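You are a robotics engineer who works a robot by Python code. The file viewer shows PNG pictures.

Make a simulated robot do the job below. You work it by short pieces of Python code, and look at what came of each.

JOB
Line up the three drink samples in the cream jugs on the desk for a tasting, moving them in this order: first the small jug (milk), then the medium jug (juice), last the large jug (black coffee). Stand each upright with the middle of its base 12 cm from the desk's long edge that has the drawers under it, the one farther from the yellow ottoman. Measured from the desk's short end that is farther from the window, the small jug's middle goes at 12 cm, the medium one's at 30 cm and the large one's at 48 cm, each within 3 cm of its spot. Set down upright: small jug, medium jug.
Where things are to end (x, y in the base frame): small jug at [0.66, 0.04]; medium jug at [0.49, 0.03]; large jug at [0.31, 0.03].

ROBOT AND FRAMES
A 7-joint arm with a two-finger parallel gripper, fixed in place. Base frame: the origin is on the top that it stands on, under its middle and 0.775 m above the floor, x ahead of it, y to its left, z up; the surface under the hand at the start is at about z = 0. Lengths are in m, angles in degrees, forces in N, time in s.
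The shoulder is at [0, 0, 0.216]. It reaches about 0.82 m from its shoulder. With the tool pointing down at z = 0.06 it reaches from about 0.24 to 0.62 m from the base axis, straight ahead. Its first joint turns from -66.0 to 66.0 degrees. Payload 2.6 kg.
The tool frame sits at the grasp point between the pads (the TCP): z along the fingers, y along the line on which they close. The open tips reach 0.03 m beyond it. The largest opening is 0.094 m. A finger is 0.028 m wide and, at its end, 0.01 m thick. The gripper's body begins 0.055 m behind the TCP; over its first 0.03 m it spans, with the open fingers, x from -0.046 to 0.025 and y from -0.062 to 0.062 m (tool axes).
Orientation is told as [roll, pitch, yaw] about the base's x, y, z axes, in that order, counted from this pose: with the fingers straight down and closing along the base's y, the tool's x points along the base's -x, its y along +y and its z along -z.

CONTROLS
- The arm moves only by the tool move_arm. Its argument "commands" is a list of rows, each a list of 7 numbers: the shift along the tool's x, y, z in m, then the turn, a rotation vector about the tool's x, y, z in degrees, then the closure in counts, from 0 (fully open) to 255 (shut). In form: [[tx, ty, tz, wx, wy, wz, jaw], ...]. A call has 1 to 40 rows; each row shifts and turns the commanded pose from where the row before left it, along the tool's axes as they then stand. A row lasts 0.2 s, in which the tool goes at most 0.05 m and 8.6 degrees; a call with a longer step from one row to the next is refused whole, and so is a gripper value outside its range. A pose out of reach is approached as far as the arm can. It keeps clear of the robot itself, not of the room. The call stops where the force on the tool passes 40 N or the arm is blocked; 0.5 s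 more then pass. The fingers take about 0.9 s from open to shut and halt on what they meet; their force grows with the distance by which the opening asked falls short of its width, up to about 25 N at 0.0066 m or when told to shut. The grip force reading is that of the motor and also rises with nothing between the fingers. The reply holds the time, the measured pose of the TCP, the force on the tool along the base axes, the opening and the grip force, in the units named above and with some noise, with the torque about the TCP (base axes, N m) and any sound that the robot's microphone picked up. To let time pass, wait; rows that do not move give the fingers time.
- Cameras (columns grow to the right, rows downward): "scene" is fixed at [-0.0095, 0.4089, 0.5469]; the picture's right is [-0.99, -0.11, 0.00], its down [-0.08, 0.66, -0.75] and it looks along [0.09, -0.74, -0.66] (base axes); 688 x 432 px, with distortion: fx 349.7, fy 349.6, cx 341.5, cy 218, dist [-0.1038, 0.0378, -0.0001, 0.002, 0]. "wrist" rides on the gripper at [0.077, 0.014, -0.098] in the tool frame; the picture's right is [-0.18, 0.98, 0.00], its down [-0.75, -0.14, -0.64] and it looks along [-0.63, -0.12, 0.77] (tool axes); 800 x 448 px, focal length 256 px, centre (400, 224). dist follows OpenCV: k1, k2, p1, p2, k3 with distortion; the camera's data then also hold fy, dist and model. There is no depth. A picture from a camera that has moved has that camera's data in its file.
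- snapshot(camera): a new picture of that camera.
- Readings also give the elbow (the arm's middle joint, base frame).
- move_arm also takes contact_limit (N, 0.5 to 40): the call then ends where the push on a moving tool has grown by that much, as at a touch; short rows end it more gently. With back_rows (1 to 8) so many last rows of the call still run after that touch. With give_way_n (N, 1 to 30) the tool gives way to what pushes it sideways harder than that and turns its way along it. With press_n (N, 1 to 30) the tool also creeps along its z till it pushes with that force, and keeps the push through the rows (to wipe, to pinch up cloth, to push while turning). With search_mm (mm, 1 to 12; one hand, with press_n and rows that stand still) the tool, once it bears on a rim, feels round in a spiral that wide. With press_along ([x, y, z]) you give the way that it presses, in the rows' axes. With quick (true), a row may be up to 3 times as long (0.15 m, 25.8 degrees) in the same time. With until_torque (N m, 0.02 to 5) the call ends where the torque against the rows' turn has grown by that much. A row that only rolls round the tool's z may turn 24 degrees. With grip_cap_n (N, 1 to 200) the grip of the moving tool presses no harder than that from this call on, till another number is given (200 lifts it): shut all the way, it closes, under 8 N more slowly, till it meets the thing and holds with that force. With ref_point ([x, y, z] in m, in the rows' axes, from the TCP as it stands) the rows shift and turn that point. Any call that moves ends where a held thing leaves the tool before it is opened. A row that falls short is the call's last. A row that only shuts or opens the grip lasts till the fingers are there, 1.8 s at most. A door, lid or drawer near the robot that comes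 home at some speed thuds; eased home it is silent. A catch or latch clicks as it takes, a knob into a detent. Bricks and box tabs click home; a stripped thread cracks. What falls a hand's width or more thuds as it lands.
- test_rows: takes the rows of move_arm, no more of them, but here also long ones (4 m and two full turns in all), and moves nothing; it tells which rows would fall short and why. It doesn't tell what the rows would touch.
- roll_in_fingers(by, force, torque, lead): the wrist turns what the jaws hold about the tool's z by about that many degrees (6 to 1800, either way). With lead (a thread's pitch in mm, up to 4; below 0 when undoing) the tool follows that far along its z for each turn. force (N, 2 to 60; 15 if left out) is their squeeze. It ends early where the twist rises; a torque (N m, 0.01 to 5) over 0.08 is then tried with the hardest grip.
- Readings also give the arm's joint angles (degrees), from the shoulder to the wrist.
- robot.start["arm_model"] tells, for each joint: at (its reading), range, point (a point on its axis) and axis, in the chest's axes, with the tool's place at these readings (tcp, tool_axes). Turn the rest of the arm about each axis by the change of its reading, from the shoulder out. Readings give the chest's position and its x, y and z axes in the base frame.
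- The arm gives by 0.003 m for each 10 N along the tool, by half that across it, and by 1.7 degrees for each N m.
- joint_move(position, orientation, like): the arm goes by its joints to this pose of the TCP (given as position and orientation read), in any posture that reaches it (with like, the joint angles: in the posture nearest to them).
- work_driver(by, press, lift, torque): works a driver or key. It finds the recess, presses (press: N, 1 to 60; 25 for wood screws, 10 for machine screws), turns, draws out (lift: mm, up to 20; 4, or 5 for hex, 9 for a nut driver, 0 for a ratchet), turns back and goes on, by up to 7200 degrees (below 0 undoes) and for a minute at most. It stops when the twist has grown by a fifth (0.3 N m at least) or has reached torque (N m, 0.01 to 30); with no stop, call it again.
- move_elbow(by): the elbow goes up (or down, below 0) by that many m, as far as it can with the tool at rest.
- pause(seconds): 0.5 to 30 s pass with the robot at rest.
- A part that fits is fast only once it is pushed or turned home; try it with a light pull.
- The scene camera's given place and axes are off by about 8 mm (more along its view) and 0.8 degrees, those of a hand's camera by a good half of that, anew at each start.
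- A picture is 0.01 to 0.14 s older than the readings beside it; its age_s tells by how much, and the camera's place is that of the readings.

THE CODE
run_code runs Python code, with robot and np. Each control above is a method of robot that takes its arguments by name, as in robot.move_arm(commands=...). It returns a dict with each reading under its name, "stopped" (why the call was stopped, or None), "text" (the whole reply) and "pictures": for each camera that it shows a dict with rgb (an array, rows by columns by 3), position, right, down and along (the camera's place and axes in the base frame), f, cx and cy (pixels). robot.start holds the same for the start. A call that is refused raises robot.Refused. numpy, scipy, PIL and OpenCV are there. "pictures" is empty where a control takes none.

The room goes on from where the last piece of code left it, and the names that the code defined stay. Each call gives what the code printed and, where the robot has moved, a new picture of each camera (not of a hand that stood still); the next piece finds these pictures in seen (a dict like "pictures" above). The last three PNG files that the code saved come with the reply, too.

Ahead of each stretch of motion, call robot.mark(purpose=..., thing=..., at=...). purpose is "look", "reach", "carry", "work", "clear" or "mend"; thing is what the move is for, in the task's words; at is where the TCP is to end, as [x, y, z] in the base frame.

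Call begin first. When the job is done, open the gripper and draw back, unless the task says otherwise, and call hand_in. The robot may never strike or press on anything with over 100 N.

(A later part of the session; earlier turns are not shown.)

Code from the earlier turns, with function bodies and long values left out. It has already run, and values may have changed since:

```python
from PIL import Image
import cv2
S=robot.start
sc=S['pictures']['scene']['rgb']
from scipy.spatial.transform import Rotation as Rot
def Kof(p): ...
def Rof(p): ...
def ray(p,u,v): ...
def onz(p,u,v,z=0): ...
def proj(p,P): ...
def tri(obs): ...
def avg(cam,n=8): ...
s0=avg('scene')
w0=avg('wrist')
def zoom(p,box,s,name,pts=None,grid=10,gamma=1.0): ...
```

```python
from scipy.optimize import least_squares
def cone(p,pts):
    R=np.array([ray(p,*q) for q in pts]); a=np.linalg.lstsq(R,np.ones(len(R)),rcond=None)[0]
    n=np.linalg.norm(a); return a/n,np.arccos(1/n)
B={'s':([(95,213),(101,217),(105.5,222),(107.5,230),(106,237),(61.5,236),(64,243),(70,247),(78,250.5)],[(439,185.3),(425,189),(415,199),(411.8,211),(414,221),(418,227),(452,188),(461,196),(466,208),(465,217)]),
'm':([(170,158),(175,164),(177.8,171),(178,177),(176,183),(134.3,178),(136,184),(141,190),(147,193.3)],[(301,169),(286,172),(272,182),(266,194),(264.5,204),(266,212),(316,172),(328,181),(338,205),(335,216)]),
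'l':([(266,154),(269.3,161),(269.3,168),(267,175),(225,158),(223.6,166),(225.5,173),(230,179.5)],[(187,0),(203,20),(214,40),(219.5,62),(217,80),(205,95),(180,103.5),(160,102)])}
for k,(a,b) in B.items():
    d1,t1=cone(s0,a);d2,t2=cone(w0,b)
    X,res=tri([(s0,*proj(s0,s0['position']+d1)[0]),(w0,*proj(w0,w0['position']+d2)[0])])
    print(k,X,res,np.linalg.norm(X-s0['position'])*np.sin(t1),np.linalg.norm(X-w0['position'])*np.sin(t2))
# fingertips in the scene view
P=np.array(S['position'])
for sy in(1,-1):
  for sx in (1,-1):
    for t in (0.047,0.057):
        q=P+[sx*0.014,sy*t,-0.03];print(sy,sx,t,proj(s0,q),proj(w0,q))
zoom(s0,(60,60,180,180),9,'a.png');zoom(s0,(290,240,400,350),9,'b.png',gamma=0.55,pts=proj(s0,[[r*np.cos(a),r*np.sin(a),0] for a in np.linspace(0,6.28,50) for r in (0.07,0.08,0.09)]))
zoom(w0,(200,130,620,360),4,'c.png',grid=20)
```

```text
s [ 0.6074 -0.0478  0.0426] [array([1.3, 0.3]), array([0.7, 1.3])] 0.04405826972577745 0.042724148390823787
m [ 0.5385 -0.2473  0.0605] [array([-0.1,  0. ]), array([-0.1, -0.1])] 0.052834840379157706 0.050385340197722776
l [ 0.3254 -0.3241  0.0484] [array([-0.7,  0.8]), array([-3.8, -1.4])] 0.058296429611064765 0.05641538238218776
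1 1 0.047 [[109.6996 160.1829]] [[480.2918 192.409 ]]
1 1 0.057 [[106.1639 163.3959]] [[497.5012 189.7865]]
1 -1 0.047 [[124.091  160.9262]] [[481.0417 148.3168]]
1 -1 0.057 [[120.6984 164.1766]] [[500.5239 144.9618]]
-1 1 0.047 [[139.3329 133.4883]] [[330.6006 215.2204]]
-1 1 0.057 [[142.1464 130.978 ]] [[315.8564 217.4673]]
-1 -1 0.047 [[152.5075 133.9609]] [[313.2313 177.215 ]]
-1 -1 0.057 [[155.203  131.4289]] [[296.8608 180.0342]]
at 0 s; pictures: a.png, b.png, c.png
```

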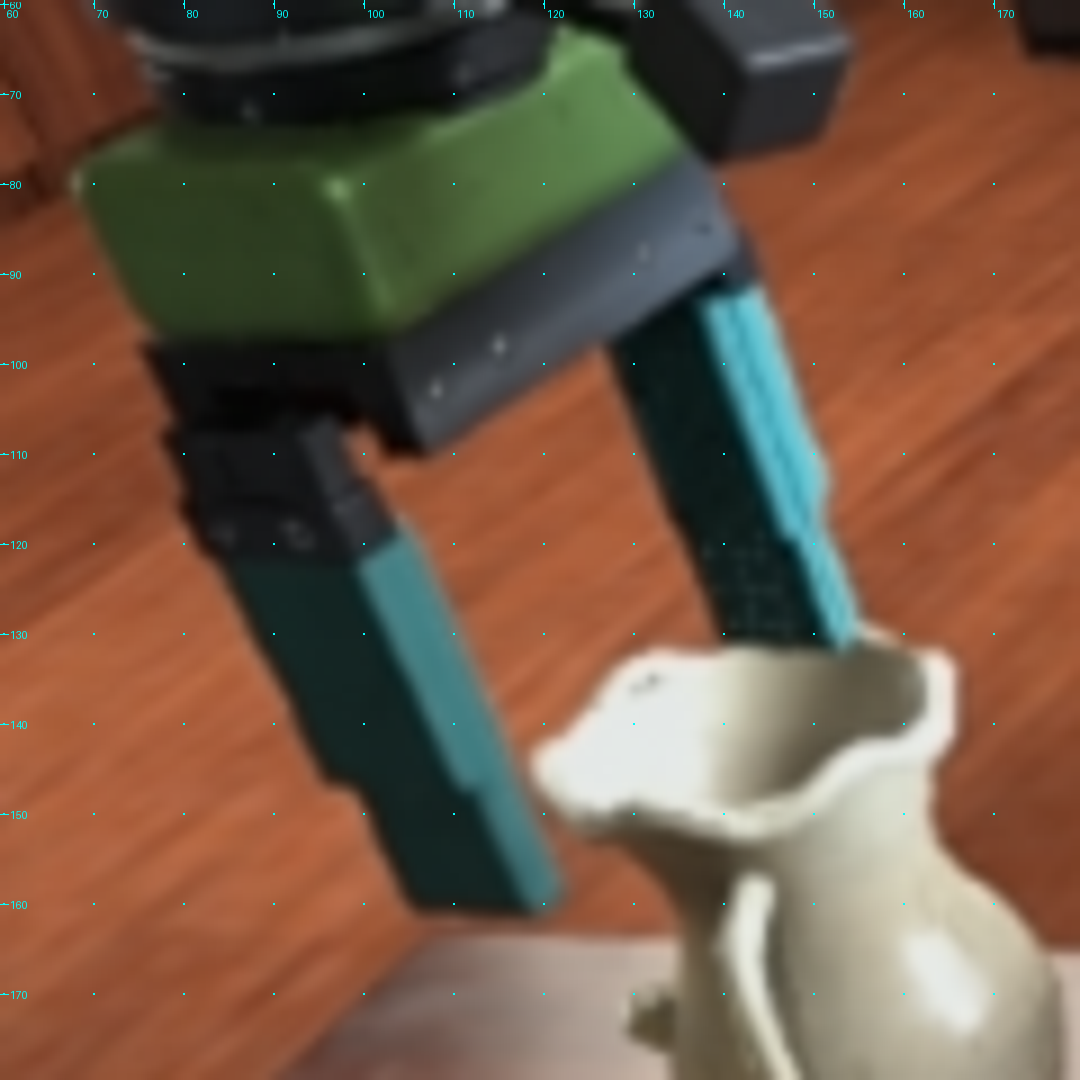

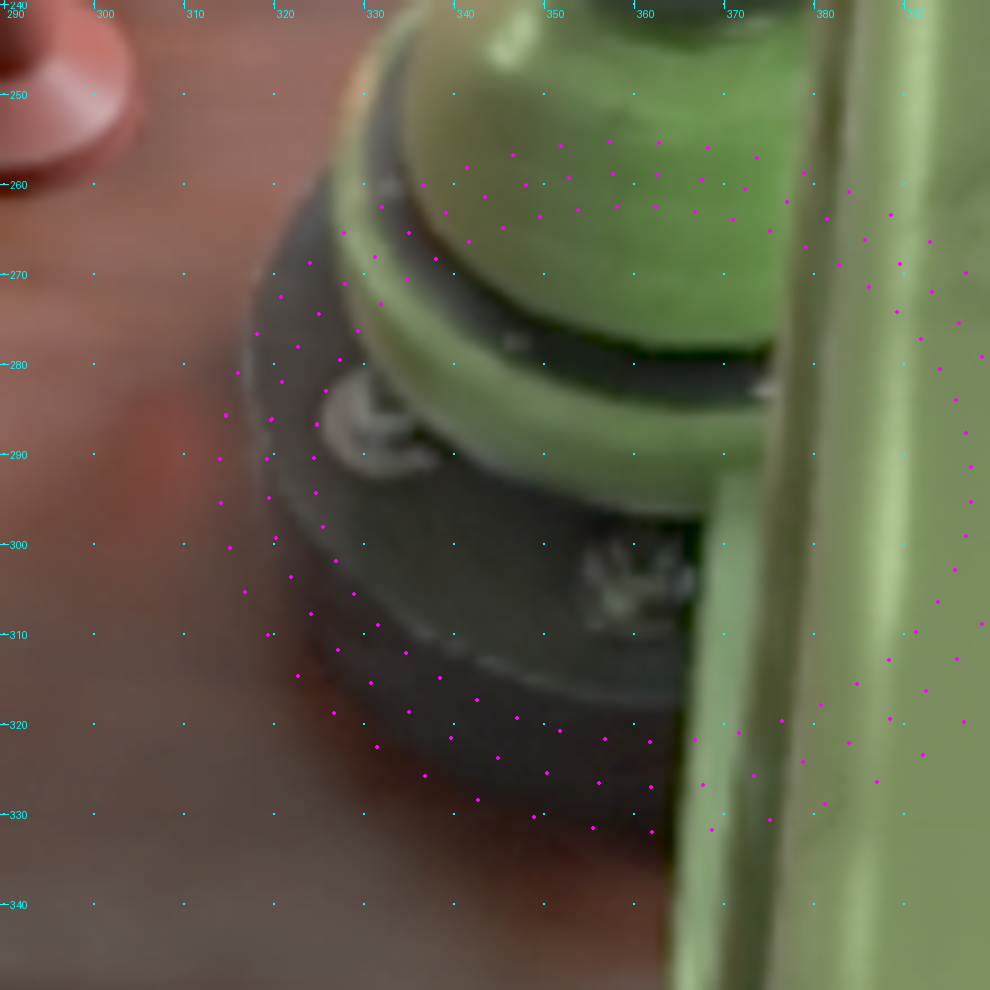

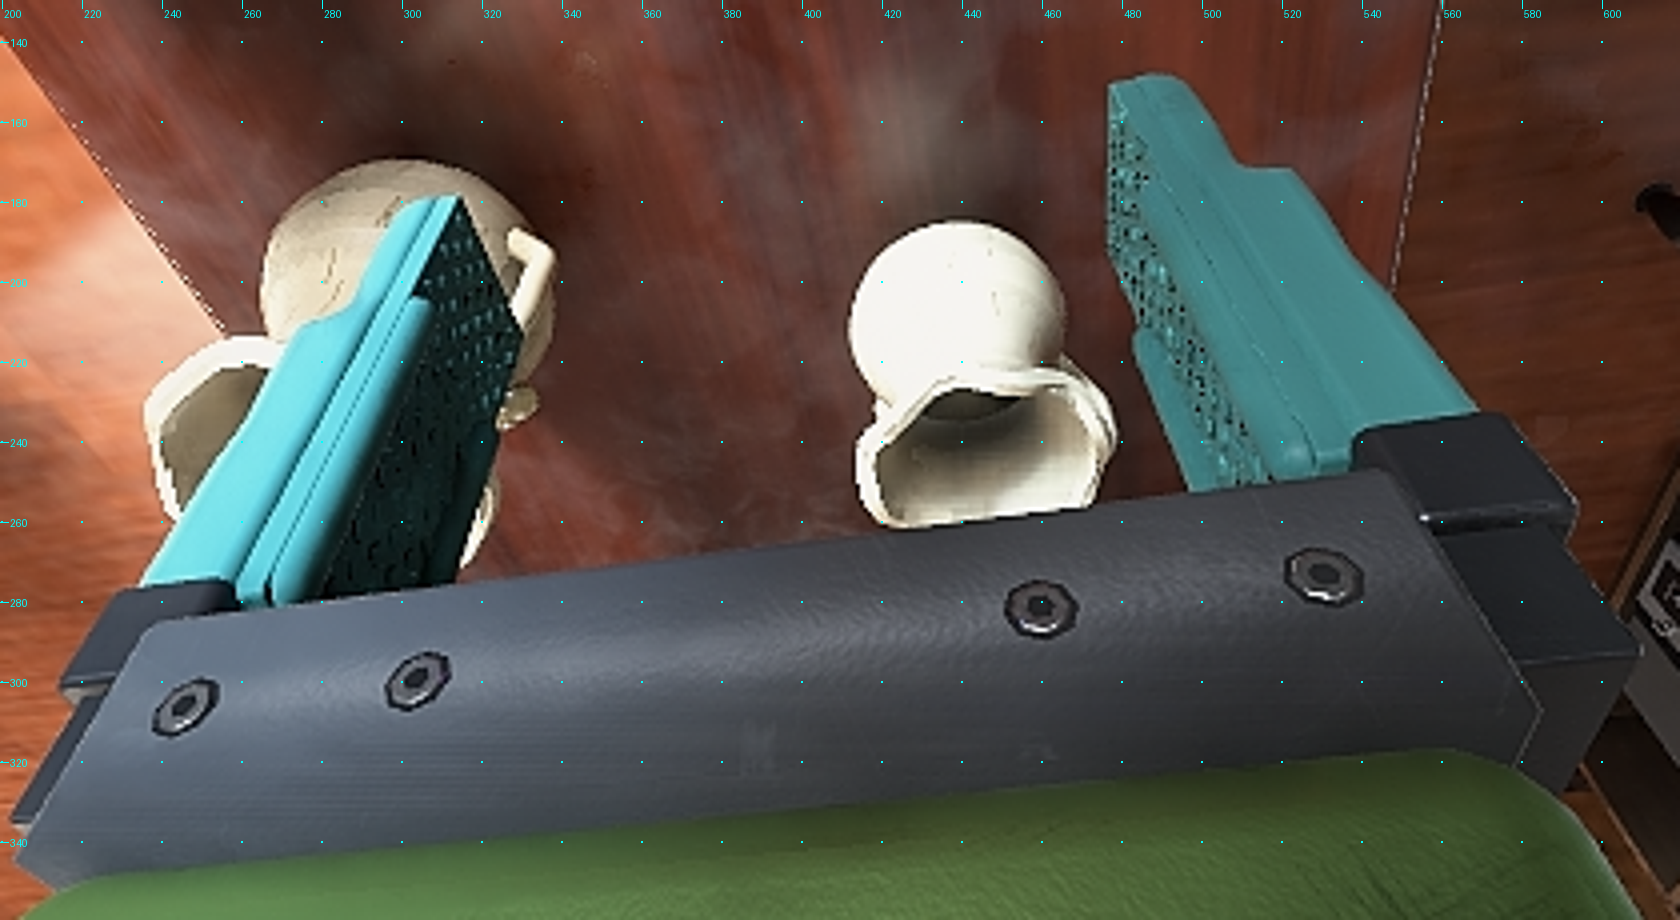

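```python
OUT={'s':dict(R=[(88,191),(89.8,196),(89.6,201),(87.7,205),(88.5,209),(91,211.5),(95,213),(101,217),(105.5,222),(107.5,230),(106,237),(104.7,241),(104,245),(100,249.3),(94,251.5)],
L=[(54,192.7),(50,196),(45,205),(40.6,207.5),(43,213),(48,216),(59,220.5),(60.5,225),(60.8,231),(61.5,236),(64,243),(70,247),(78,250.5),(87,251.8)]),
'm':dict(R=[(165,132),(165.8,137),(165.3,142),(163,146),(163,150),(165,154.5),(170,158),(175,164),(177.8,171),(178,177),(176,183),(173.7,188),(173,192),(169,195.8),(163,197.5)],
L=[(131,132),(127,136),(122,141),(118.6,144.5),(122,150),(128,153),(132,156.5),(134.8,161),(135.3,166),(134.3,178),(136,184),(141,190),(147,193.3),(151,195),(155,197.5)]),
'l':dict(R=[(260,118),(263,122),(263.5,126),(259.5,132),(258,138),(258.3,144),(261,148),(266,154),(269.3,161),(269.3,168),(267,175),(262,181.5),(260,186),(254,189)],
L=[(221,119.5),(217.5,124),(215,131),(218,135),(222,138.5),(226,143),(227.5,149),(226.7,154),(225,158),(223.6,166),(225.5,173),(230,179.5),(238,184),(242,188)])}
zs=np.arange(0,0.21,0.005)
AX={'s':np.array([0.6074,-0.0478]),'m':np.array([0.5385,-0.2473]),'l':np.array([0.322,-0.318])}
for k in 'sml':
    print(k)
    for z in zs:
        o=[min(np.linalg.norm(onz(s0,*q,z)[:2]-AX[k]) for q in OUT[k][sd]) for sd in 'LR']
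        print('  %.3f %.4f %.4f  d=%.3f'%(z,*o,sum(o)))
RIM={'s':[(42,208),(47,203),(53,194),(64,193.5),(74,188),(84,191),(88,192.5),(88,201),(80,203.5),(70,213),(62,213),(53,212.5),(48,213)],
'm':[(119.5,144.5),(124,140),(131,133),(140,133),(153,129),(160,132),(164.5,133),(164,141),(155,143),(149,149),(142,150.5),(130,148.5),(124,149)],
'l':[(216,131),(218,125),(222,120.5),(233,119),(242,115),(251,118),(258,118.5),(262,124),(257,129),(252,135),(245,136.5),(234,135),(225,136),(219,133)]}
for k,zz in dict(s=(0.11,0.12,0.13,0.14),m=(0.14,0.15,0.16,0.17),l=(0.15,0.16,0.17,0.18,0.19)).items():
    for z in zz:
        Q=np.array([onz(s0,*q,z)[:2] for q in RIM[k]])
        f=least_squares(lambda x:np.linalg.norm(Q-x[:2],axis=1)-x[2],[*Q.mean(0),.04]);print(k,z,f.x,np.std(f.fun))
FT={'s':[(104.5,242),(104,245),(100,249.3),(94,251.5),(87,251.8)],'m':[(173.3,190),(172,193),(169,195.8),(163,197.5),(155,197.5),(152,195.5)],'l':[(261.5,183),(260,186),(254,189),(247,189.5),(242,188),(239.5,185.5)]}
for k in 'sml':
    Q=np.array([onz(s0,*q,0.001)[:2] for q in FT[k]]);f=least_squares(lambda x:np.linalg.norm(Q-x[:2],axis=1)-x[2],[*AX[k],.03]);print(k,f.x)
```

```text
s
  0.000 0.0230 0.0216  d=0.045
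  0.005 0.0267 0.0240  d=0.051
  0.010 0.0314 0.0279  d=0.059
  0.015 0.0354 0.0310  d=0.066
  0.020 0.0380 0.0347  d=0.073
  0.025 0.0416 0.0384  d=0.080
  0.030 0.0428 0.0401  d=0.083
  0.035 0.0443 0.0431  d=0.087
  0.040 0.0470 0.0431  d=0.090
  0.045 0.0472 0.0430  d=0.090
  0.050 0.0458 0.0428  d=0.089
  0.055 0.0437 0.0407  d=0.084
  0.060 0.0427 0.0402  d=0.083
  0.065 0.0400 0.0374  d=0.077
  0.070 0.0388 0.0348  d=0.074
  0.075 0.0360 0.0310  d=0.067
  0.080 0.0335 0.0290  d=0.062
  0.085 0.0329 0.0284  d=0.061
  0.090 0.0314 0.0272  d=0.059
  0.095 0.0303 0.0285  d=0.059
  0.100 0.0316 0.0299  d=0.062
  0.105 0.0350 0.0313  d=0.066
  0.110 0.0399 0.0349  d=0.075
  0.115 0.0414 0.0397  d=0.081
  0.120 0.0425 0.0423  d=0.085
  0.125 0.0431 0.0443  d=0.087
  0.130 0.0383 0.0439  d=0.082
  0.135 0.0353 0.0450  d=0.080
  0.140 0.0291 0.0479  d=0.077
  0.145 0.0209 0.0522  d=0.073
  0.150 0.0131 0.0577  d=0.071
  0.155 0.0100 0.0641  d=0.074
  0.160 0.0148 0.0710  d=0.086
  0.165 0.0230 0.0785  d=0.101
  0.170 0.0321 0.0862  d=0.118
  0.175 0.0415 0.0942  d=0.136
  0.180 0.0510 0.1025  d=0.153
  0.185 0.0606 0.1108  d=0.171
  0.190 0.0703 0.1193  d=0.190
  0.195 0.0800 0.1279  d=0.208
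  0.200 0.0897 0.1366  d=0.226
  0.205 0.0994 0.1453  d=0.245
m
  0.000 0.0249 0.0195  d=0.044
  0.005 0.0278 0.0269  d=0.055
  0.010 0.0310 0.0289  d=0.060
  0.015 0.0329 0.0318  d=0.065
  0.020 0.0364 0.0361  d=0.073
  0.025 0.0403 0.0394  d=0.080
  0.030 0.0436 0.0424  d=0.086
  0.035 0.0480 0.0465  d=0.095
  0.040 0.0496 0.0488  d=0.098
  0.045 0.0524 0.0511  d=0.103
  0.050 0.0530 0.0525  d=0.106
  0.055 0.0528 0.0528  d=0.106
  0.060 0.0539 0.0544  d=0.108
  0.065 0.0514 0.0539  d=0.105
  0.070 0.0505 0.0521  d=0.103
  0.075 0.0511 0.0518  d=0.103
  0.080 0.0531 0.0516  d=0.105
  0.085 0.0468 0.0478  d=0.095
  0.090 0.0417 0.0456  d=0.087
  0.095 0.0383 0.0425  d=0.081
  0.100 0.0372 0.0386  d=0.076
  0.105 0.0369 0.0368  d=0.074
  0.110 0.0341 0.0376  d=0.072
  0.115 0.0340 0.0369  d=0.071
  0.120 0.0366 0.0360  d=0.073
  0.125 0.0355 0.0379  d=0.073
  0.130 0.0363 0.0392  d=0.076
  0.135 0.0399 0.0409  d=0.081
  0.140 0.0407 0.0448  d=0.086
  0.145 0.0433 0.0495  d=0.093
  0.150 0.0480 0.0523  d=0.100
  0.155 0.0512 0.0532  d=0.104
  0.160 0.0476 0.0548  d=0.102
  0.165 0.0406 0.0544  d=0.095
  0.170 0.0332 0.0563  d=0.089
  0.175 0.0273 0.0602  d=0.087
  0.180 0.0193 0.0657  d=0.085
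  0.185 0.0166 0.0726  d=0.089
  0.190 0.0214 0.0804  d=0.102
  0.195 0.0303 0.0889  d=0.119
  0.200 0.0407 0.0980  d=0.139
  0.205 0.0517 0.1074  d=0.159
l
  0.000 0.0300 0.0329  d=0.063
  0.005 0.0315 0.0349  d=0.066
  0.010 0.0332 0.0381  d=0.071
  0.015 0.0363 0.0424  d=0.079
  0.020 0.0405 0.0474  d=0.088
  0.025 0.0456 0.0508  d=0.096
  0.030 0.0501 0.0535  d=0.104
  0.035 0.0524 0.0570  d=0.109
  0.040 0.0557 0.0577  d=0.113
  0.045 0.0557 0.0590  d=0.115
  0.050 0.0563 0.0613  d=0.118
  0.055 0.0580 0.0603  d=0.118
  0.060 0.0570 0.0603  d=0.117
  0.065 0.0561 0.0598  d=0.116
  0.070 0.0564 0.0569  d=0.113
  0.075 0.0527 0.0551  d=0.108
  0.080 0.0497 0.0546  d=0.104
  0.085 0.0472 0.0503  d=0.098
  0.090 0.0437 0.0468  d=0.091
  0.095 0.0418 0.0449  d=0.087
  0.100 0.0418 0.0438  d=0.086
  0.105 0.0383 0.0407  d=0.079
  0.110 0.0369 0.0395  d=0.076
  0.115 0.0378 0.0405  d=0.078
  0.120 0.0398 0.0433  d=0.083
  0.125 0.0375 0.0414  d=0.079
  0.130 0.0375 0.0416  d=0.079
  0.135 0.0398 0.0440  d=0.084
  0.140 0.0440 0.0475  d=0.092
  0.145 0.0445 0.0474  d=0.092
  0.150 0.0471 0.0493  d=0.096
  0.155 0.0514 0.0530  d=0.104
  0.160 0.0533 0.0582  d=0.111
  0.165 0.0557 0.0596  d=0.115
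  0.170 0.0513 0.0572  d=0.109
  0.175 0.0477 0.0544  d=0.102
  0.180 0.0418 0.0536  d=0.095
  0.185 0.0375 0.0551  d=0.093
  0.190 0.0362 0.0585  d=0.095
  0.195 0.0383 0.0636  d=0.102
  0.200 0.0433 0.0701  d=0.113
  0.205 0.0503 0.0775  d=0.128
s 0.11 [ 0.6326 -0.0671  0.0436] 0.005470665634733072
s 0.12 [ 0.6179 -0.0562  0.0426] 0.005345450124668233
s 0.13 [ 0.6032 -0.0453  0.0416] 0.005220234614603384
s 0.14 [ 0.5885 -0.0344  0.0406] 0.005095019104538498
m 0.14 [ 0.5627 -0.2792  0.0523] 0.006032860036010962
m 0.15 [ 0.5487 -0.2623  0.051 ] 0.005884596088210248
m 0.16 [ 0.5346 -0.2453  0.0497] 0.005736332140409551
m 0.17 [ 0.5205 -0.2284  0.0484] 0.005588068192608835
l 0.15 [ 0.3336 -0.3479  0.0558] 0.005406048594332298
l 0.16 [ 0.325  -0.3288  0.0544] 0.005269841776636851
l 0.17 [ 0.3163 -0.3098  0.053 ] 0.0051336349589414096
l 0.18 [ 0.3077 -0.2907  0.0516] 0.004997428141245968
l 0.19 [ 0.2991 -0.2716  0.0502] 0.00486122132355055
s [ 0.6042 -0.0447  0.0209]
m [ 0.5429 -0.2516  0.028 ]
l [ 0.3176 -0.3139  0.0298]
at 0 s; pictures: none, as the robot has not moved
```

```python
def pol(k,X): d=X[:2]-AX[k];return np.round([np.linalg.norm(d),np.degrees(np.arctan2(d[1],d[0])),X[2]],4)
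for a,b in [((153.3,186),(328,188.3)),((147,180.3),(336,194))]:
    X,r=tri([(s0,*a),(w0,*b)]);print('med handle',X,r,pol('m',X))
print('thing',tri([(s0,132,173),(w0,330,230)]))
def onplane(p,u,v,k,ang):
    n=np.array([-np.sin(np.radians(ang)),np.cos(np.radians(ang)),0]);r=ray(p,u,v);o=p['position']
    return o+r*((np.r_[AX[k],0]-o)@n)/(r@n)
for ang in (40,50,60,70,80):
    print('s',ang,[pol('s',onplane(s0,*q,'s',ang))[[0,2]] for q in [(54,218),(47,223),(43,228),(46,235),(50,240),(57,240),(63,242)]],[pol('s',onplane(w0,*q,'s',ang))[[0,2]] for q in [(465,219),(475,229),(478.5,238)]])
for ang in (210,220,230,240,250):
    print('l',ang,[pol('l',onplane(s0,*q,'l',ang))[[0,2]] for q in [(260,129),(265,127.5),(268,132),(269.7,140),(268,147),(265,153)]])
for ang in (108,112,116,120):
    print('m',ang,[pol('m',onplane(w0,*q,'m',ang))[[0,2]] for q in [(328,188),(336,194),(338.5,194),(331,210),(329,208)]],[pol('m',onplane(s0,*q,'m',ang))[[0,2]] for q in [(143.5,157.5),(142,164),(143,171),(147,180),(153,186)]])
# palm rail
for q in [(237,285),(400,265),(547,247)]:
    r=ray(w0,*q);o=w0['position']
    for xx in (0.02,0.025): print(q,xx,o+r*((P[0]-xx-o[0])/r[0])-P)
print('rail corner',tri([(s0,107,110),(w0,547,247)])[0]-P, 'carrier',tri([(s0,100,122),(w0,567,233)])[0]-P)
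print('box corner',tri([(s0,213.5,218),(w0,332,34)]))
for z in (0.14,0.15,0.16,0.17,0.18): print(z,onz(s0,282,183,z))
r=robot.test_rows(commands=[[0,0,0.02,0,0,0,0]]);print({k:v for k,v in r.items() if k!='pictures'})
```

```text
med handle [ 0.5216 -0.2019  0.0579] [array([-0.,  0.]), array([-0., -0.])] [  0.0484 110.3811   0.0579]
med handle [ 0.5136 -0.1805  0.0908] [array([-0.1,  0. ]), array([-0.1, -0.1])] [  0.0713 110.4722   0.0908]
thing (array([ 0.5764, -0.2136,  0.0847]), [array([-0.1, -0. ]), array([-0.1, -0.1])])
s 40 [array([0.0364, 0.099 ]), array([0.0524, 0.0931]), array([0.0638, 0.085 ]), array([0.0674, 0.0668]), array([0.0672, 0.0519]), array([0.0565, 0.0461]), array([0.0495, 0.0361])] [array([ 0.0748, -0.0004]), array([0.0999, 0.0097]), array([0.1015, 0.0334])]
s 50 [array([0.0352, 0.1027]), array([0.0504, 0.0984]), array([0.0613, 0.0916]), array([0.0647, 0.074 ]), array([0.0645, 0.0593]), array([0.0544, 0.0524]), array([0.0477, 0.0418])] [array([0.0573, 0.0236]), array([0.075 , 0.0403]), array([0.076 , 0.0624])]
s 60 [array([0.0351, 0.1062]), array([0.0501, 0.1035]), array([0.0607, 0.0978]), array([0.064 , 0.0809]), array([0.0639, 0.0664]), array([0.054 , 0.0584]), array([0.0474, 0.0472])] [array([0.0477, 0.039 ]), array([0.0615, 0.0592]), array([0.0623, 0.0803])]
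s 70 [array([0.036 , 0.1098]), array([0.0513, 0.1087]), array([0.0621, 0.1042]), array([0.0654, 0.0878]), array([0.0652, 0.0735]), array([0.0552, 0.0646]), array([0.0486, 0.0527])] [array([0.0419, 0.0502]), array([0.0535, 0.0726]), array([0.0542, 0.093 ])]
s 80 [array([0.0383, 0.1138]), array([0.0542, 0.1143]), array([0.0655, 0.111 ]), array([0.0689, 0.0952]), array([0.0687, 0.0812]), array([0.0583, 0.0712]), array([0.0514, 0.0587])] [array([0.0384, 0.0592]), array([0.0487, 0.0832]), array([0.0493, 0.103 ])]
l 210 [array([0.0502, 0.1467]), array([0.063, 0.148]), array([0.0688, 0.1344]), array([0.0702, 0.1115]), array([0.0632, 0.0929]), array([0.0532, 0.0776])]
l 220 [array([0.0524, 0.1421]), array([0.066 , 0.1422]), array([0.0722, 0.1279]), array([0.0736, 0.1045]), array([0.0662, 0.0863]), array([0.0556, 0.0719])]
l 230 [array([0.0567, 0.1369]), array([0.0716, 0.1357]), array([0.0784, 0.1204]), array([0.08  , 0.0965]), array([0.0719, 0.0789]), array([0.0601, 0.0654])]
l 240 [array([0.0638, 0.1306]), array([0.0809, 0.1277]), array([0.0888, 0.1113]), array([0.0907, 0.0867]), array([0.0812, 0.0697]), array([0.0678, 0.0576])]
l 250 [array([0.0756, 0.1222]), array([0.0964, 0.1169]), array([0.106, 0.099]), array([0.1083, 0.0734]), array([0.0968, 0.0574]), array([0.0804, 0.0471])]
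m 108 [array([0.0451, 0.0519]), array([0.0674, 0.0841]), array([0.0724, 0.0877]), array([0.0685, 0.1205]), array([0.0634, 0.113 ])] [array([0.0321, 0.1293]), array([0.0539, 0.1251]), array([0.0638, 0.1123]), array([0.0632, 0.0864]), array([0.0451, 0.0559])]
m 112 [array([0.0505, 0.0609]), array([0.0745, 0.0961]), array([0.0798, 0.1004]), array([0.0756, 0.1311]), array([0.0702, 0.1232])] [array([0.0387, 0.1328]), array([0.0645, 0.131 ]), array([0.0762, 0.1195]), array([0.0754, 0.094 ]), array([0.0541, 0.0617])]
m 116 [array([0.0578, 0.0725]), array([0.0837, 0.111 ]), array([0.0893, 0.116 ]), array([0.0849, 0.1443]), array([0.0791, 0.1359])] [array([0.0489, 0.1382]), array([0.0808, 0.1399]), array([0.0951, 0.1303]), array([0.0941, 0.1054]), array([0.0681, 0.0705])]
m 120 [array([0.0678, 0.088 ]), array([0.096 , 0.1301]), array([0.1019, 0.136 ]), array([0.0972, 0.1613]), array([0.0911, 0.1524])] [array([0.0668, 0.1475]), array([0.1088, 0.155 ]), array([0.1272, 0.1484]), array([0.126 , 0.1243]), array([0.0922, 0.0855])]
(237, 285) 0.02 [-0.02   -0.0487  0.0489]
(237, 285) 0.025 [-0.025  -0.0431  0.0533]
(400, 265) 0.02 [-0.02    0.0046  0.049 ]
(400, 265) 0.025 [-0.025   0.0055  0.0534]
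(547, 247) 0.02 [-0.02    0.046   0.0491]
(547, 247) 0.025 [-0.025   0.0433  0.0535]
rail corner [-0.024   0.0433  0.0573] carrier [-0.0142  0.0564  0.0438]
box corner (array([ 0.3518, -0.1434,  0.0213]), [array([-1. ,  0.5]), array([-2. , -1.8])])
0.14 [ 0.1718 -0.1364  0.14  ]
0.15 [ 0.1674 -0.123   0.15  ]
0.16 [ 0.1629 -0.1096  0.16  ]
0.17 [ 0.1585 -0.0962  0.17  ]
0.18 [ 0.154  -0.0828  0.18  ]
{'stopped': None, 'text': 'every row is in reach', 'every row is in reach': ''}
at 0 s; pictures: scene, wrist
```

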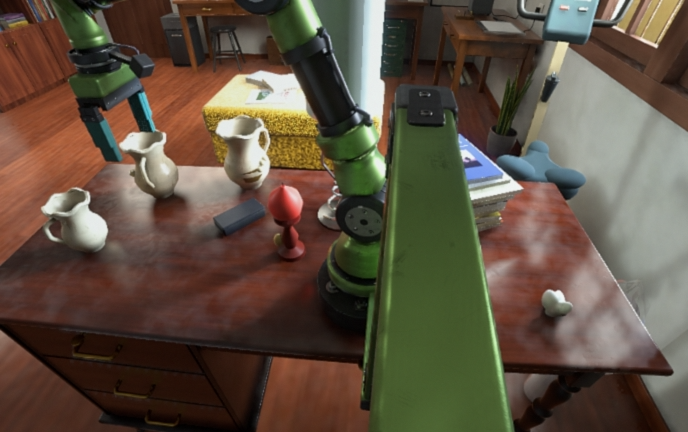

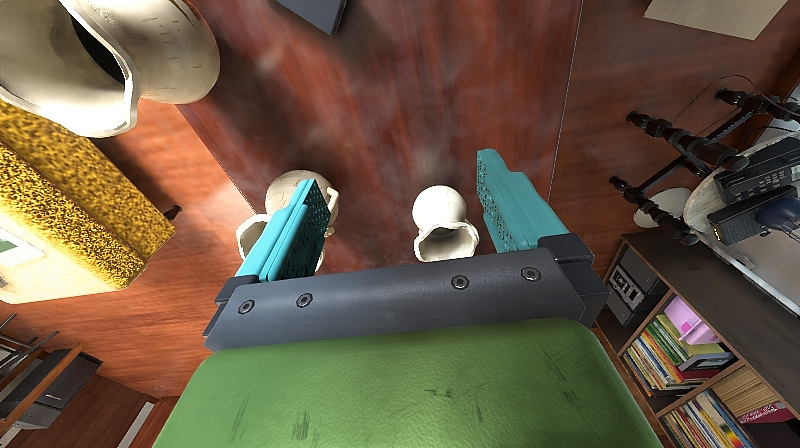

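```python
AM=S['arm_model'];CH=np.array([0,0,0.216])
q_at=np.array(AM['at']);JP=np.array(AM['point'])+CH;JA=np.array(AM['axis']);JA/=np.linalg.norm(JA,axis=1)[:,None];JR=np.array(AM['range'])
def fk(q):
    R=np.eye(3);t=np.zeros(3);ps=[];ax=[]
    for i in range(7):
        ps.append(R@JP[i]+t);ax.append(R@JA[i])
        Ri=Rot.from_rotvec(JA[i]*np.radians(q[i]-q_at[i])).as_matrix()
        t=t+R@(JP[i]-Ri@JP[i]);R=R@Ri
    return R@(np.array(AM['tcp'])+CH)+t,R@np.array(AM['tool_axes']).T,np.array(ps),np.array(ax)
R0=np.diag([-1.,1,-1])
def Rrpy(o): return Rot.from_euler('xyz',o,degrees=True).as_matrix()@R0
def rpy(R): return Rot.from_matrix(R@R0).as_euler('xyz',degrees=True)
def side(a,th):
    a,th=np.radians([a,th]);z=np.array([np.cos(a)*np.cos(th),np.sin(a)*np.cos(th),-np.sin(th)])
    x=np.array([np.cos(a)*np.sin(th),np.sin(a)*np.sin(th),np.cos(th)]);return np.c_[x,np.cross(z,x),z]
def ik(q,p,R,it=30):
    q=np.array(q,float)
    for _ in range(it):
        P_,R_,ps,ax=fk(q);e=np.r_[p-P_,0.2*Rot.from_matrix(R@R_.T).as_rotvec()]
        if np.linalg.norm(e)<1e-5:break
        J=np.r_[np.cross(ax,P_-ps).T,0.2*ax.T]
        q=np.clip(q+np.degrees(J.T@np.linalg.solve(J@J.T+1e-4*np.eye(6),e)),JR[:,0],JR[:,1])
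    return q,np.linalg.norm(e)
def gp(k,xy,z,a,th,back): R=side(a,th);return np.r_[xy,z]-R[:,2]*back,R
poses={'s_pre':gp('s',AX['s'],.092,18,10,.11),'s':gp('s',AX['s'],.092,18,10,.008),'s_t':gp('s',[.66,.04],.092,10,10,.008),
'm_pre':gp('m',AX['m'],.115,-47,4,.125),'m':gp('m',AX['m'],.115,-47,4,.018),'m_t':gp('m',[.49,.03],.115,-47,4,.018),'m_b':gp('m',[.49,.03],.115,-47,4,.125),
'l_pre':gp('l',AX['l'],.118,-92,5,.12),'l':gp('l',AX['l'],.118,-92,5,.012),'l_t':gp('l',[.31,.03],.118,-85,5,.012),'l_b':gp('l',[.31,.03],.118,-85,5,.12)}
rng=np.random.default_rng(0)
for n,(p,R) in poses.items():
    w=p-R[:,2]*.2;sol=[]
    for t in range(25):
        def f(x):
            q=np.r_[x[:2],0,x[2:]];P_,R_,_,_=fk(q);return np.r_[p-P_,0.2*Rot.from_matrix(R@R_.T).as_rotvec()]
        x0=np.r_[-np.degrees(np.arctan2(w[1],w[0])),45,100,rng.uniform(-160,160,3)]
        r=least_squares(f,x0)
        if r.cost<1e-9:
            q=(np.r_[r.x[:2],0,r.x[2:]]+180)%360-180
            if not any(np.abs(q-s).max()<2 for s in sol):sol.append(q)
    print(n,w.round(3),[s.round().tolist() for s in sorted(sol,key=lambda s:-s[5])])
```

```text
s_pre [ 0.317 -0.142  0.146] [[24.0, 41.0, 0.0, 121.0, 112.0, 79.0, -9.0], [24.0, 152.0, 0.0, -100.0, -111.0, -74.0, -16.0], [24.0, 41.0, 0.0, 121.0, -24.0, -79.0, -144.0]]
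s [ 0.413 -0.111  0.128] [[15.0, 51.0, 0.0, 101.0, 122.0, 67.0, -1.0], [15.0, 142.0, 0.0, -81.0, -120.0, -59.0, -23.0], [15.0, 51.0, 0.0, 101.0, -21.0, -67.0, -144.0]]
s_t [0.458 0.004 0.128] [[-1.0, 54.0, 0.0, 93.0, 153.0, 56.0, -8.0], [-1.0, 54.0, 0.0, 93.0, 2.0, -56.0, -158.0]]
m_pre [ 0.317 -0.01   0.138] [[2.0, 40.0, 0.0, 127.0, -161.0, 92.0, -37.0], [2.0, 40.0, 0.0, 127.0, 74.0, -92.0, -162.0]]
m [ 0.39  -0.088  0.13 ] [[13.0, 48.0, 0.0, 108.0, -165.0, 79.0, -37.0], [13.0, 48.0, 0.0, 108.0, 60.0, -79.0, -172.0]]
m_t [0.342 0.189 0.13 ] [[-29.0, 47.0, 0.0, 110.0, -131.0, 97.0, -52.0], [-29.0, 47.0, 0.0, 110.0, 108.0, -97.0, -172.0]]
m_b [0.269 0.267 0.138] [[-45.0, 45.0, 0.0, 113.0, -120.0, 105.0, -55.0], [-45.0, 45.0, 0.0, 113.0, 126.0, -105.0, -168.0]]
l_pre [0.333 0.001 0.146] [[-0.0, 40.0, 0.0, 124.0, -119.0, 104.0, -49.0], [-0.0, 40.0, 0.0, 124.0, 126.0, -104.0, -164.0]]
l [ 0.329 -0.107  0.136] [[18.0, 43.0, 0.0, 121.0, -133.0, 97.0, -46.0], [18.0, 43.0, 0.0, 121.0, 105.0, -97.0, -167.0]]
l_t [0.292 0.24  0.136] [[-40.0, 45.0, 0.0, 114.0, -97.0, 120.0, -58.0], [-40.0, 45.0, 0.0, 114.0, 165.0, -120.0, -157.0], [140.0, -55.0, 0.0, -93.0, -11.0, -129.0, -160.0]]
l_b [0.282 0.348 0.146] [[-51.0, 51.0, 0.0, 97.0, -100.0, 139.0, -76.0], [-51.0, 51.0, 0.0, 97.0, -174.0, -139.0, -150.0]]
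at 0 s; pictures: none, as the robot has not moved
```

```python
def ik3(p,R,j3,x0):
    def f(x):
        q=np.r_[x[:2],j3,x[2:]];P_,R_,_,_=fk(q);return np.r_[p-P_,0.2*Rot.from_matrix(R@R_.T).as_rotvec()]
    r=least_squares(f,np.r_[x0[:2],x0[3:]]);return np.r_[r.x[:2],j3,r.x[2:]],r.cost
q=np.array([24.0, 41.0, 0.0, 121.0, -24.0, -79.0, -144.0])
for n,(p,R) in poses.items():
    q,_=ik3(p,R,0,q);print(n)
    for j3 in (-45,-30,-15,0,15,30,45):
        qq,c=ik3(p,R,j3,q);print('   ',qq.round(),fk(qq)[2][3].round(2),'' if c<1e-8 else 'X')
```

```text
s_pre
    [ -15.   53.  -45.  121.   -1. -105. -110.] [0.26 0.05 0.39] 
    [  -2.   46.  -30.  121.  -11.  -95. -124.] [ 0.24 -0.    0.41] 
    [  11.   42.  -15.  121.  -18.  -87. -135.] [ 0.22 -0.05  0.43] 
    [  24.   41.    0.  121.  -24.  -79. -144.] [ 0.2  -0.09  0.43] 
    [  37.   42.   15.  121.  -28.  -71. -154.] [ 0.19 -0.13  0.43] 
    [  50.   46.   30.  121.  -33.  -62. -165.] [ 0.16 -0.18  0.41] 
    [  63.   53.   45.  121.  -36.  -51. -178.] [ 0.14 -0.22  0.39] 
s
    [ -19.   63.  -45.  101.    1.  -89. -108.] [0.28 0.07 0.34] 
    [  -8.   56.  -30.  101.   -8.  -81. -122.] [0.27 0.02 0.37] 
    [   3.   52.  -15.  101.  -15.  -74. -133.] [ 0.26 -0.02  0.38] 
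    [  15.   51.    0.  101.  -21.  -67. -144.] [ 0.25 -0.07  0.39] 
    [  27.   52.   15.  101.  -26.  -60. -155.] [ 0.24 -0.11  0.38] 
    [  38.   56.   30.  101.  -30.  -52. -167.] [ 0.22 -0.16  0.37] 
    [  49.   63.   45.  101.  -33.  -42. -183.] [ 0.2  -0.2   0.34] 
s_t
    [ -32.   66.  -45.   93.    9.  -63. -118.] [0.26 0.14 0.32] 
    [ -22.   59.  -30.   93.    6.  -61. -133.] [0.26 0.09 0.35] 
    [ -12.   55.  -15.   93.    4.  -58. -146.] [0.27 0.05 0.37] 
    [  -1.   54.    0.   93.    2.  -56. -158.] [0.27 0.   0.37] 
    [  10.   55.   15.   93.    1.  -54. -171.] [ 0.27 -0.04  0.37] 
    [  21.   59.   30.   93.    1.  -51. -185.] [ 0.26 -0.09  0.35] 
    [  31.   66.   45.   93.    1.  -48. -202.] [ 0.26 -0.13  0.32] 
m_pre
    [ -39.   53.  -45.  127.   69.  -61. -150.] [0.22 0.15 0.39] 
    [ -26.   46.  -30.  127.   72.  -74. -155.] [0.22 0.09 0.42] 
    [ -12.   42.  -15.  127.   73.  -83. -159.] [0.22 0.04 0.43] 
    [   2.   40.    0.  127.   74.  -92. -162.] [ 0.22 -0.01  0.43] 
    [  16.   42.   15.  127.   74. -101. -165.] [ 0.22 -0.05  0.43] 
    [  29.   46.   30.  127.   74. -110. -168.] [ 0.21 -0.1   0.42] 
    [  42.   53.   45.  127.   72. -120. -173.] [ 0.21 -0.16  0.39] 
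m
    [ -23.   61.  -45.  108.   59.  -53. -152.] [0.26 0.09 0.35] 
    [ -12.   53.  -30.  108.   61.  -63. -160.] [0.26 0.04 0.38] 
    [   0.   49.  -15.  108.   61.  -71. -167.] [ 0.25 -0.01  0.4 ] 
    [  13.   48.    0.  108.   60.  -79. -172.] [ 0.24 -0.06  0.4 ] 
    [  25.   49.   15.  108.   59.  -86. -178.] [ 0.23 -0.1   0.4 ] 
    [  37.   53.   30.  108.   56.  -92. -184.] [ 0.22 -0.15  0.38] 
    [  49.   61.   45.  108.   52.  -99. -192.] [ 0.2  -0.2   0.35] 
m_t
    [ -65.   60.  -45.  110.  117.  -58. -187.] [0.13 0.24 0.35] 
    [ -54.   52.  -30.  110.  112.  -72. -180.] [0.16 0.2  0.39] 
    [ -42.   48.  -15.  110.  109.  -85. -176.] [0.19 0.16 0.4 ] 
    [ -29.   47.    0.  110.  108.  -97. -172.] [0.22 0.12 0.41] 
    [ -16.   48.   15.  110.  107. -110. -169.] [0.24 0.08 0.4 ] 
    [  -4.   52.   30.  110.  108. -124. -165.] [0.26 0.03 0.39] 
    [   7.   60.   45.  110.  110. -142. -159.] [ 0.28 -0.02  0.35] 
m_b
    [ -82.   57.  -45.  113.  135.  -67. -192.] [0.06 0.27 0.37] 
    [ -70.   50.  -30.  113.  130.  -80. -182.] [0.1  0.23 0.4 ] 
    [ -58.   46.  -15.  113.  127.  -93. -175.] [0.14 0.2  0.41] 
    [ -45.   45.    0.  113.  126. -105. -168.] [0.17 0.17 0.42] 
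    [ -32.   46.   15.  113.  127. -118. -162.] [0.2  0.13 0.41] 
    [ -20.   50.   30.  113.  130. -135. -153.] [0.23 0.1  0.4 ] 
    [  -8.   57.   45.  113.  144. -163. -133.] [0.27 0.06 0.37] 
l_pre
    [ -40.   52.  -45.  124.  130.  -65. -186.] [0.21 0.15 0.39] 
    [ -27.   45.  -30.  124.  127.  -80. -176.] [0.22 0.09 0.42] 
    [ -14.   41.  -15.  124.  126.  -92. -170.] [0.22 0.05 0.43] 
    [  -0.   40.    0.  124.  126. -104. -164.] [0.22 0.   0.44] 
    [  13.   41.   15.  124.  127. -116. -157.] [ 0.22 -0.04  0.43] 
    [  27.   45.   30.  124.  131. -132. -149.] [ 0.22 -0.09  0.42] 
    [  40.   52.   45.  124.  145. -158. -131.] [ 0.21 -0.15  0.39] 
l
    [ -21.   55.  -45.  121.  109.  -57. -178.] [0.26 0.08 0.38] 
    [  -8.   48.  -30.  121.  106.  -72. -173.] [0.24 0.02 0.41] 
    [   5.   44.  -15.  121.  105.  -85. -170.] [ 0.23 -0.03  0.42] 
    [  18.   43.    0.  121.  105.  -97. -167.] [ 0.22 -0.07  0.43] 
    [  31.   44.   15.  121.  106. -109. -164.] [ 0.2  -0.12  0.42] 
    [  44.   48.   30.  121.  107. -123. -160.] [ 0.19 -0.16  0.41] 
    [  57.   55.   45.  121.  111. -142. -154.] [ 0.16 -0.21  0.38] 
l_t
    [ -77.   58.  -45.  114.  173.  -89. -194.] [0.08 0.26 0.37] 
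    [ -65.   50.  -30.  114.  167.  -99. -180.] [0.12 0.22 0.4 ] 
    [ -52.   46.  -15.  114.  165. -109. -168.] [0.15 0.19 0.41] 
    [ -40.   45.    0.  114.  165. -120. -157.] [0.18 0.15 0.42] 
    [ -27.   46.   15.  114.  168. -133. -144.] [0.21 0.12 0.41] 
    [ -14.   50.   30.  114.  177. -151. -125.] [0.24 0.08 0.4 ] 
    [  -2.   54.   45.  116.  199. -180.  -94.] [0.26 0.03 0.38] X
l_b
    [ -83.   62.  -45.   97.  192. -111. -191.] [0.05 0.28 0.34] 
    [ -73.   55.  -30.   97.  187. -119. -177.] [0.09 0.25 0.37] 
    [ -62.   52.  -15.   97.  185. -128. -164.] [0.13 0.23 0.39] 
    [ -51.   51.    0.   97.  186. -139. -150.] [0.16 0.2  0.39] 
    [ -40.   52.   15.   97.  193. -154. -132.] [0.2  0.17 0.39] 
    [ -29.   54.   30.   99.  212. -180. -101.] [0.23 0.14 0.38] X
    [ -17.   54.   45.  105.  208. -180.  -96.] [0.24 0.1  0.38] X
at 0 s; pictures: none, as the robot has not moved
```

```python
Rs=Rrpy(S['orientation'])
c=w0['position'];Rw=Rof(w0)
pts=[c]+[c+Rw[0]*t for t in np.linspace(-.02,.02,9)]+[c+Rw[1]*t for t in np.linspace(-.02,.02,9)]+[c-Rw[2]*t for t in np.linspace(0,.025,6)]
zoom(s0,(110,40,170,95),16,'a.png',pts=proj(s0,pts),gamma=.6)
zoom(s0,(30,0,190,130),8,'b.png',gamma=.7)
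zoom(s0,(220,0,420,260),5,'c.png',gamma=.7,grid=20)
```

```text
at 0 s; pictures: a.png, b.png, c.png
```

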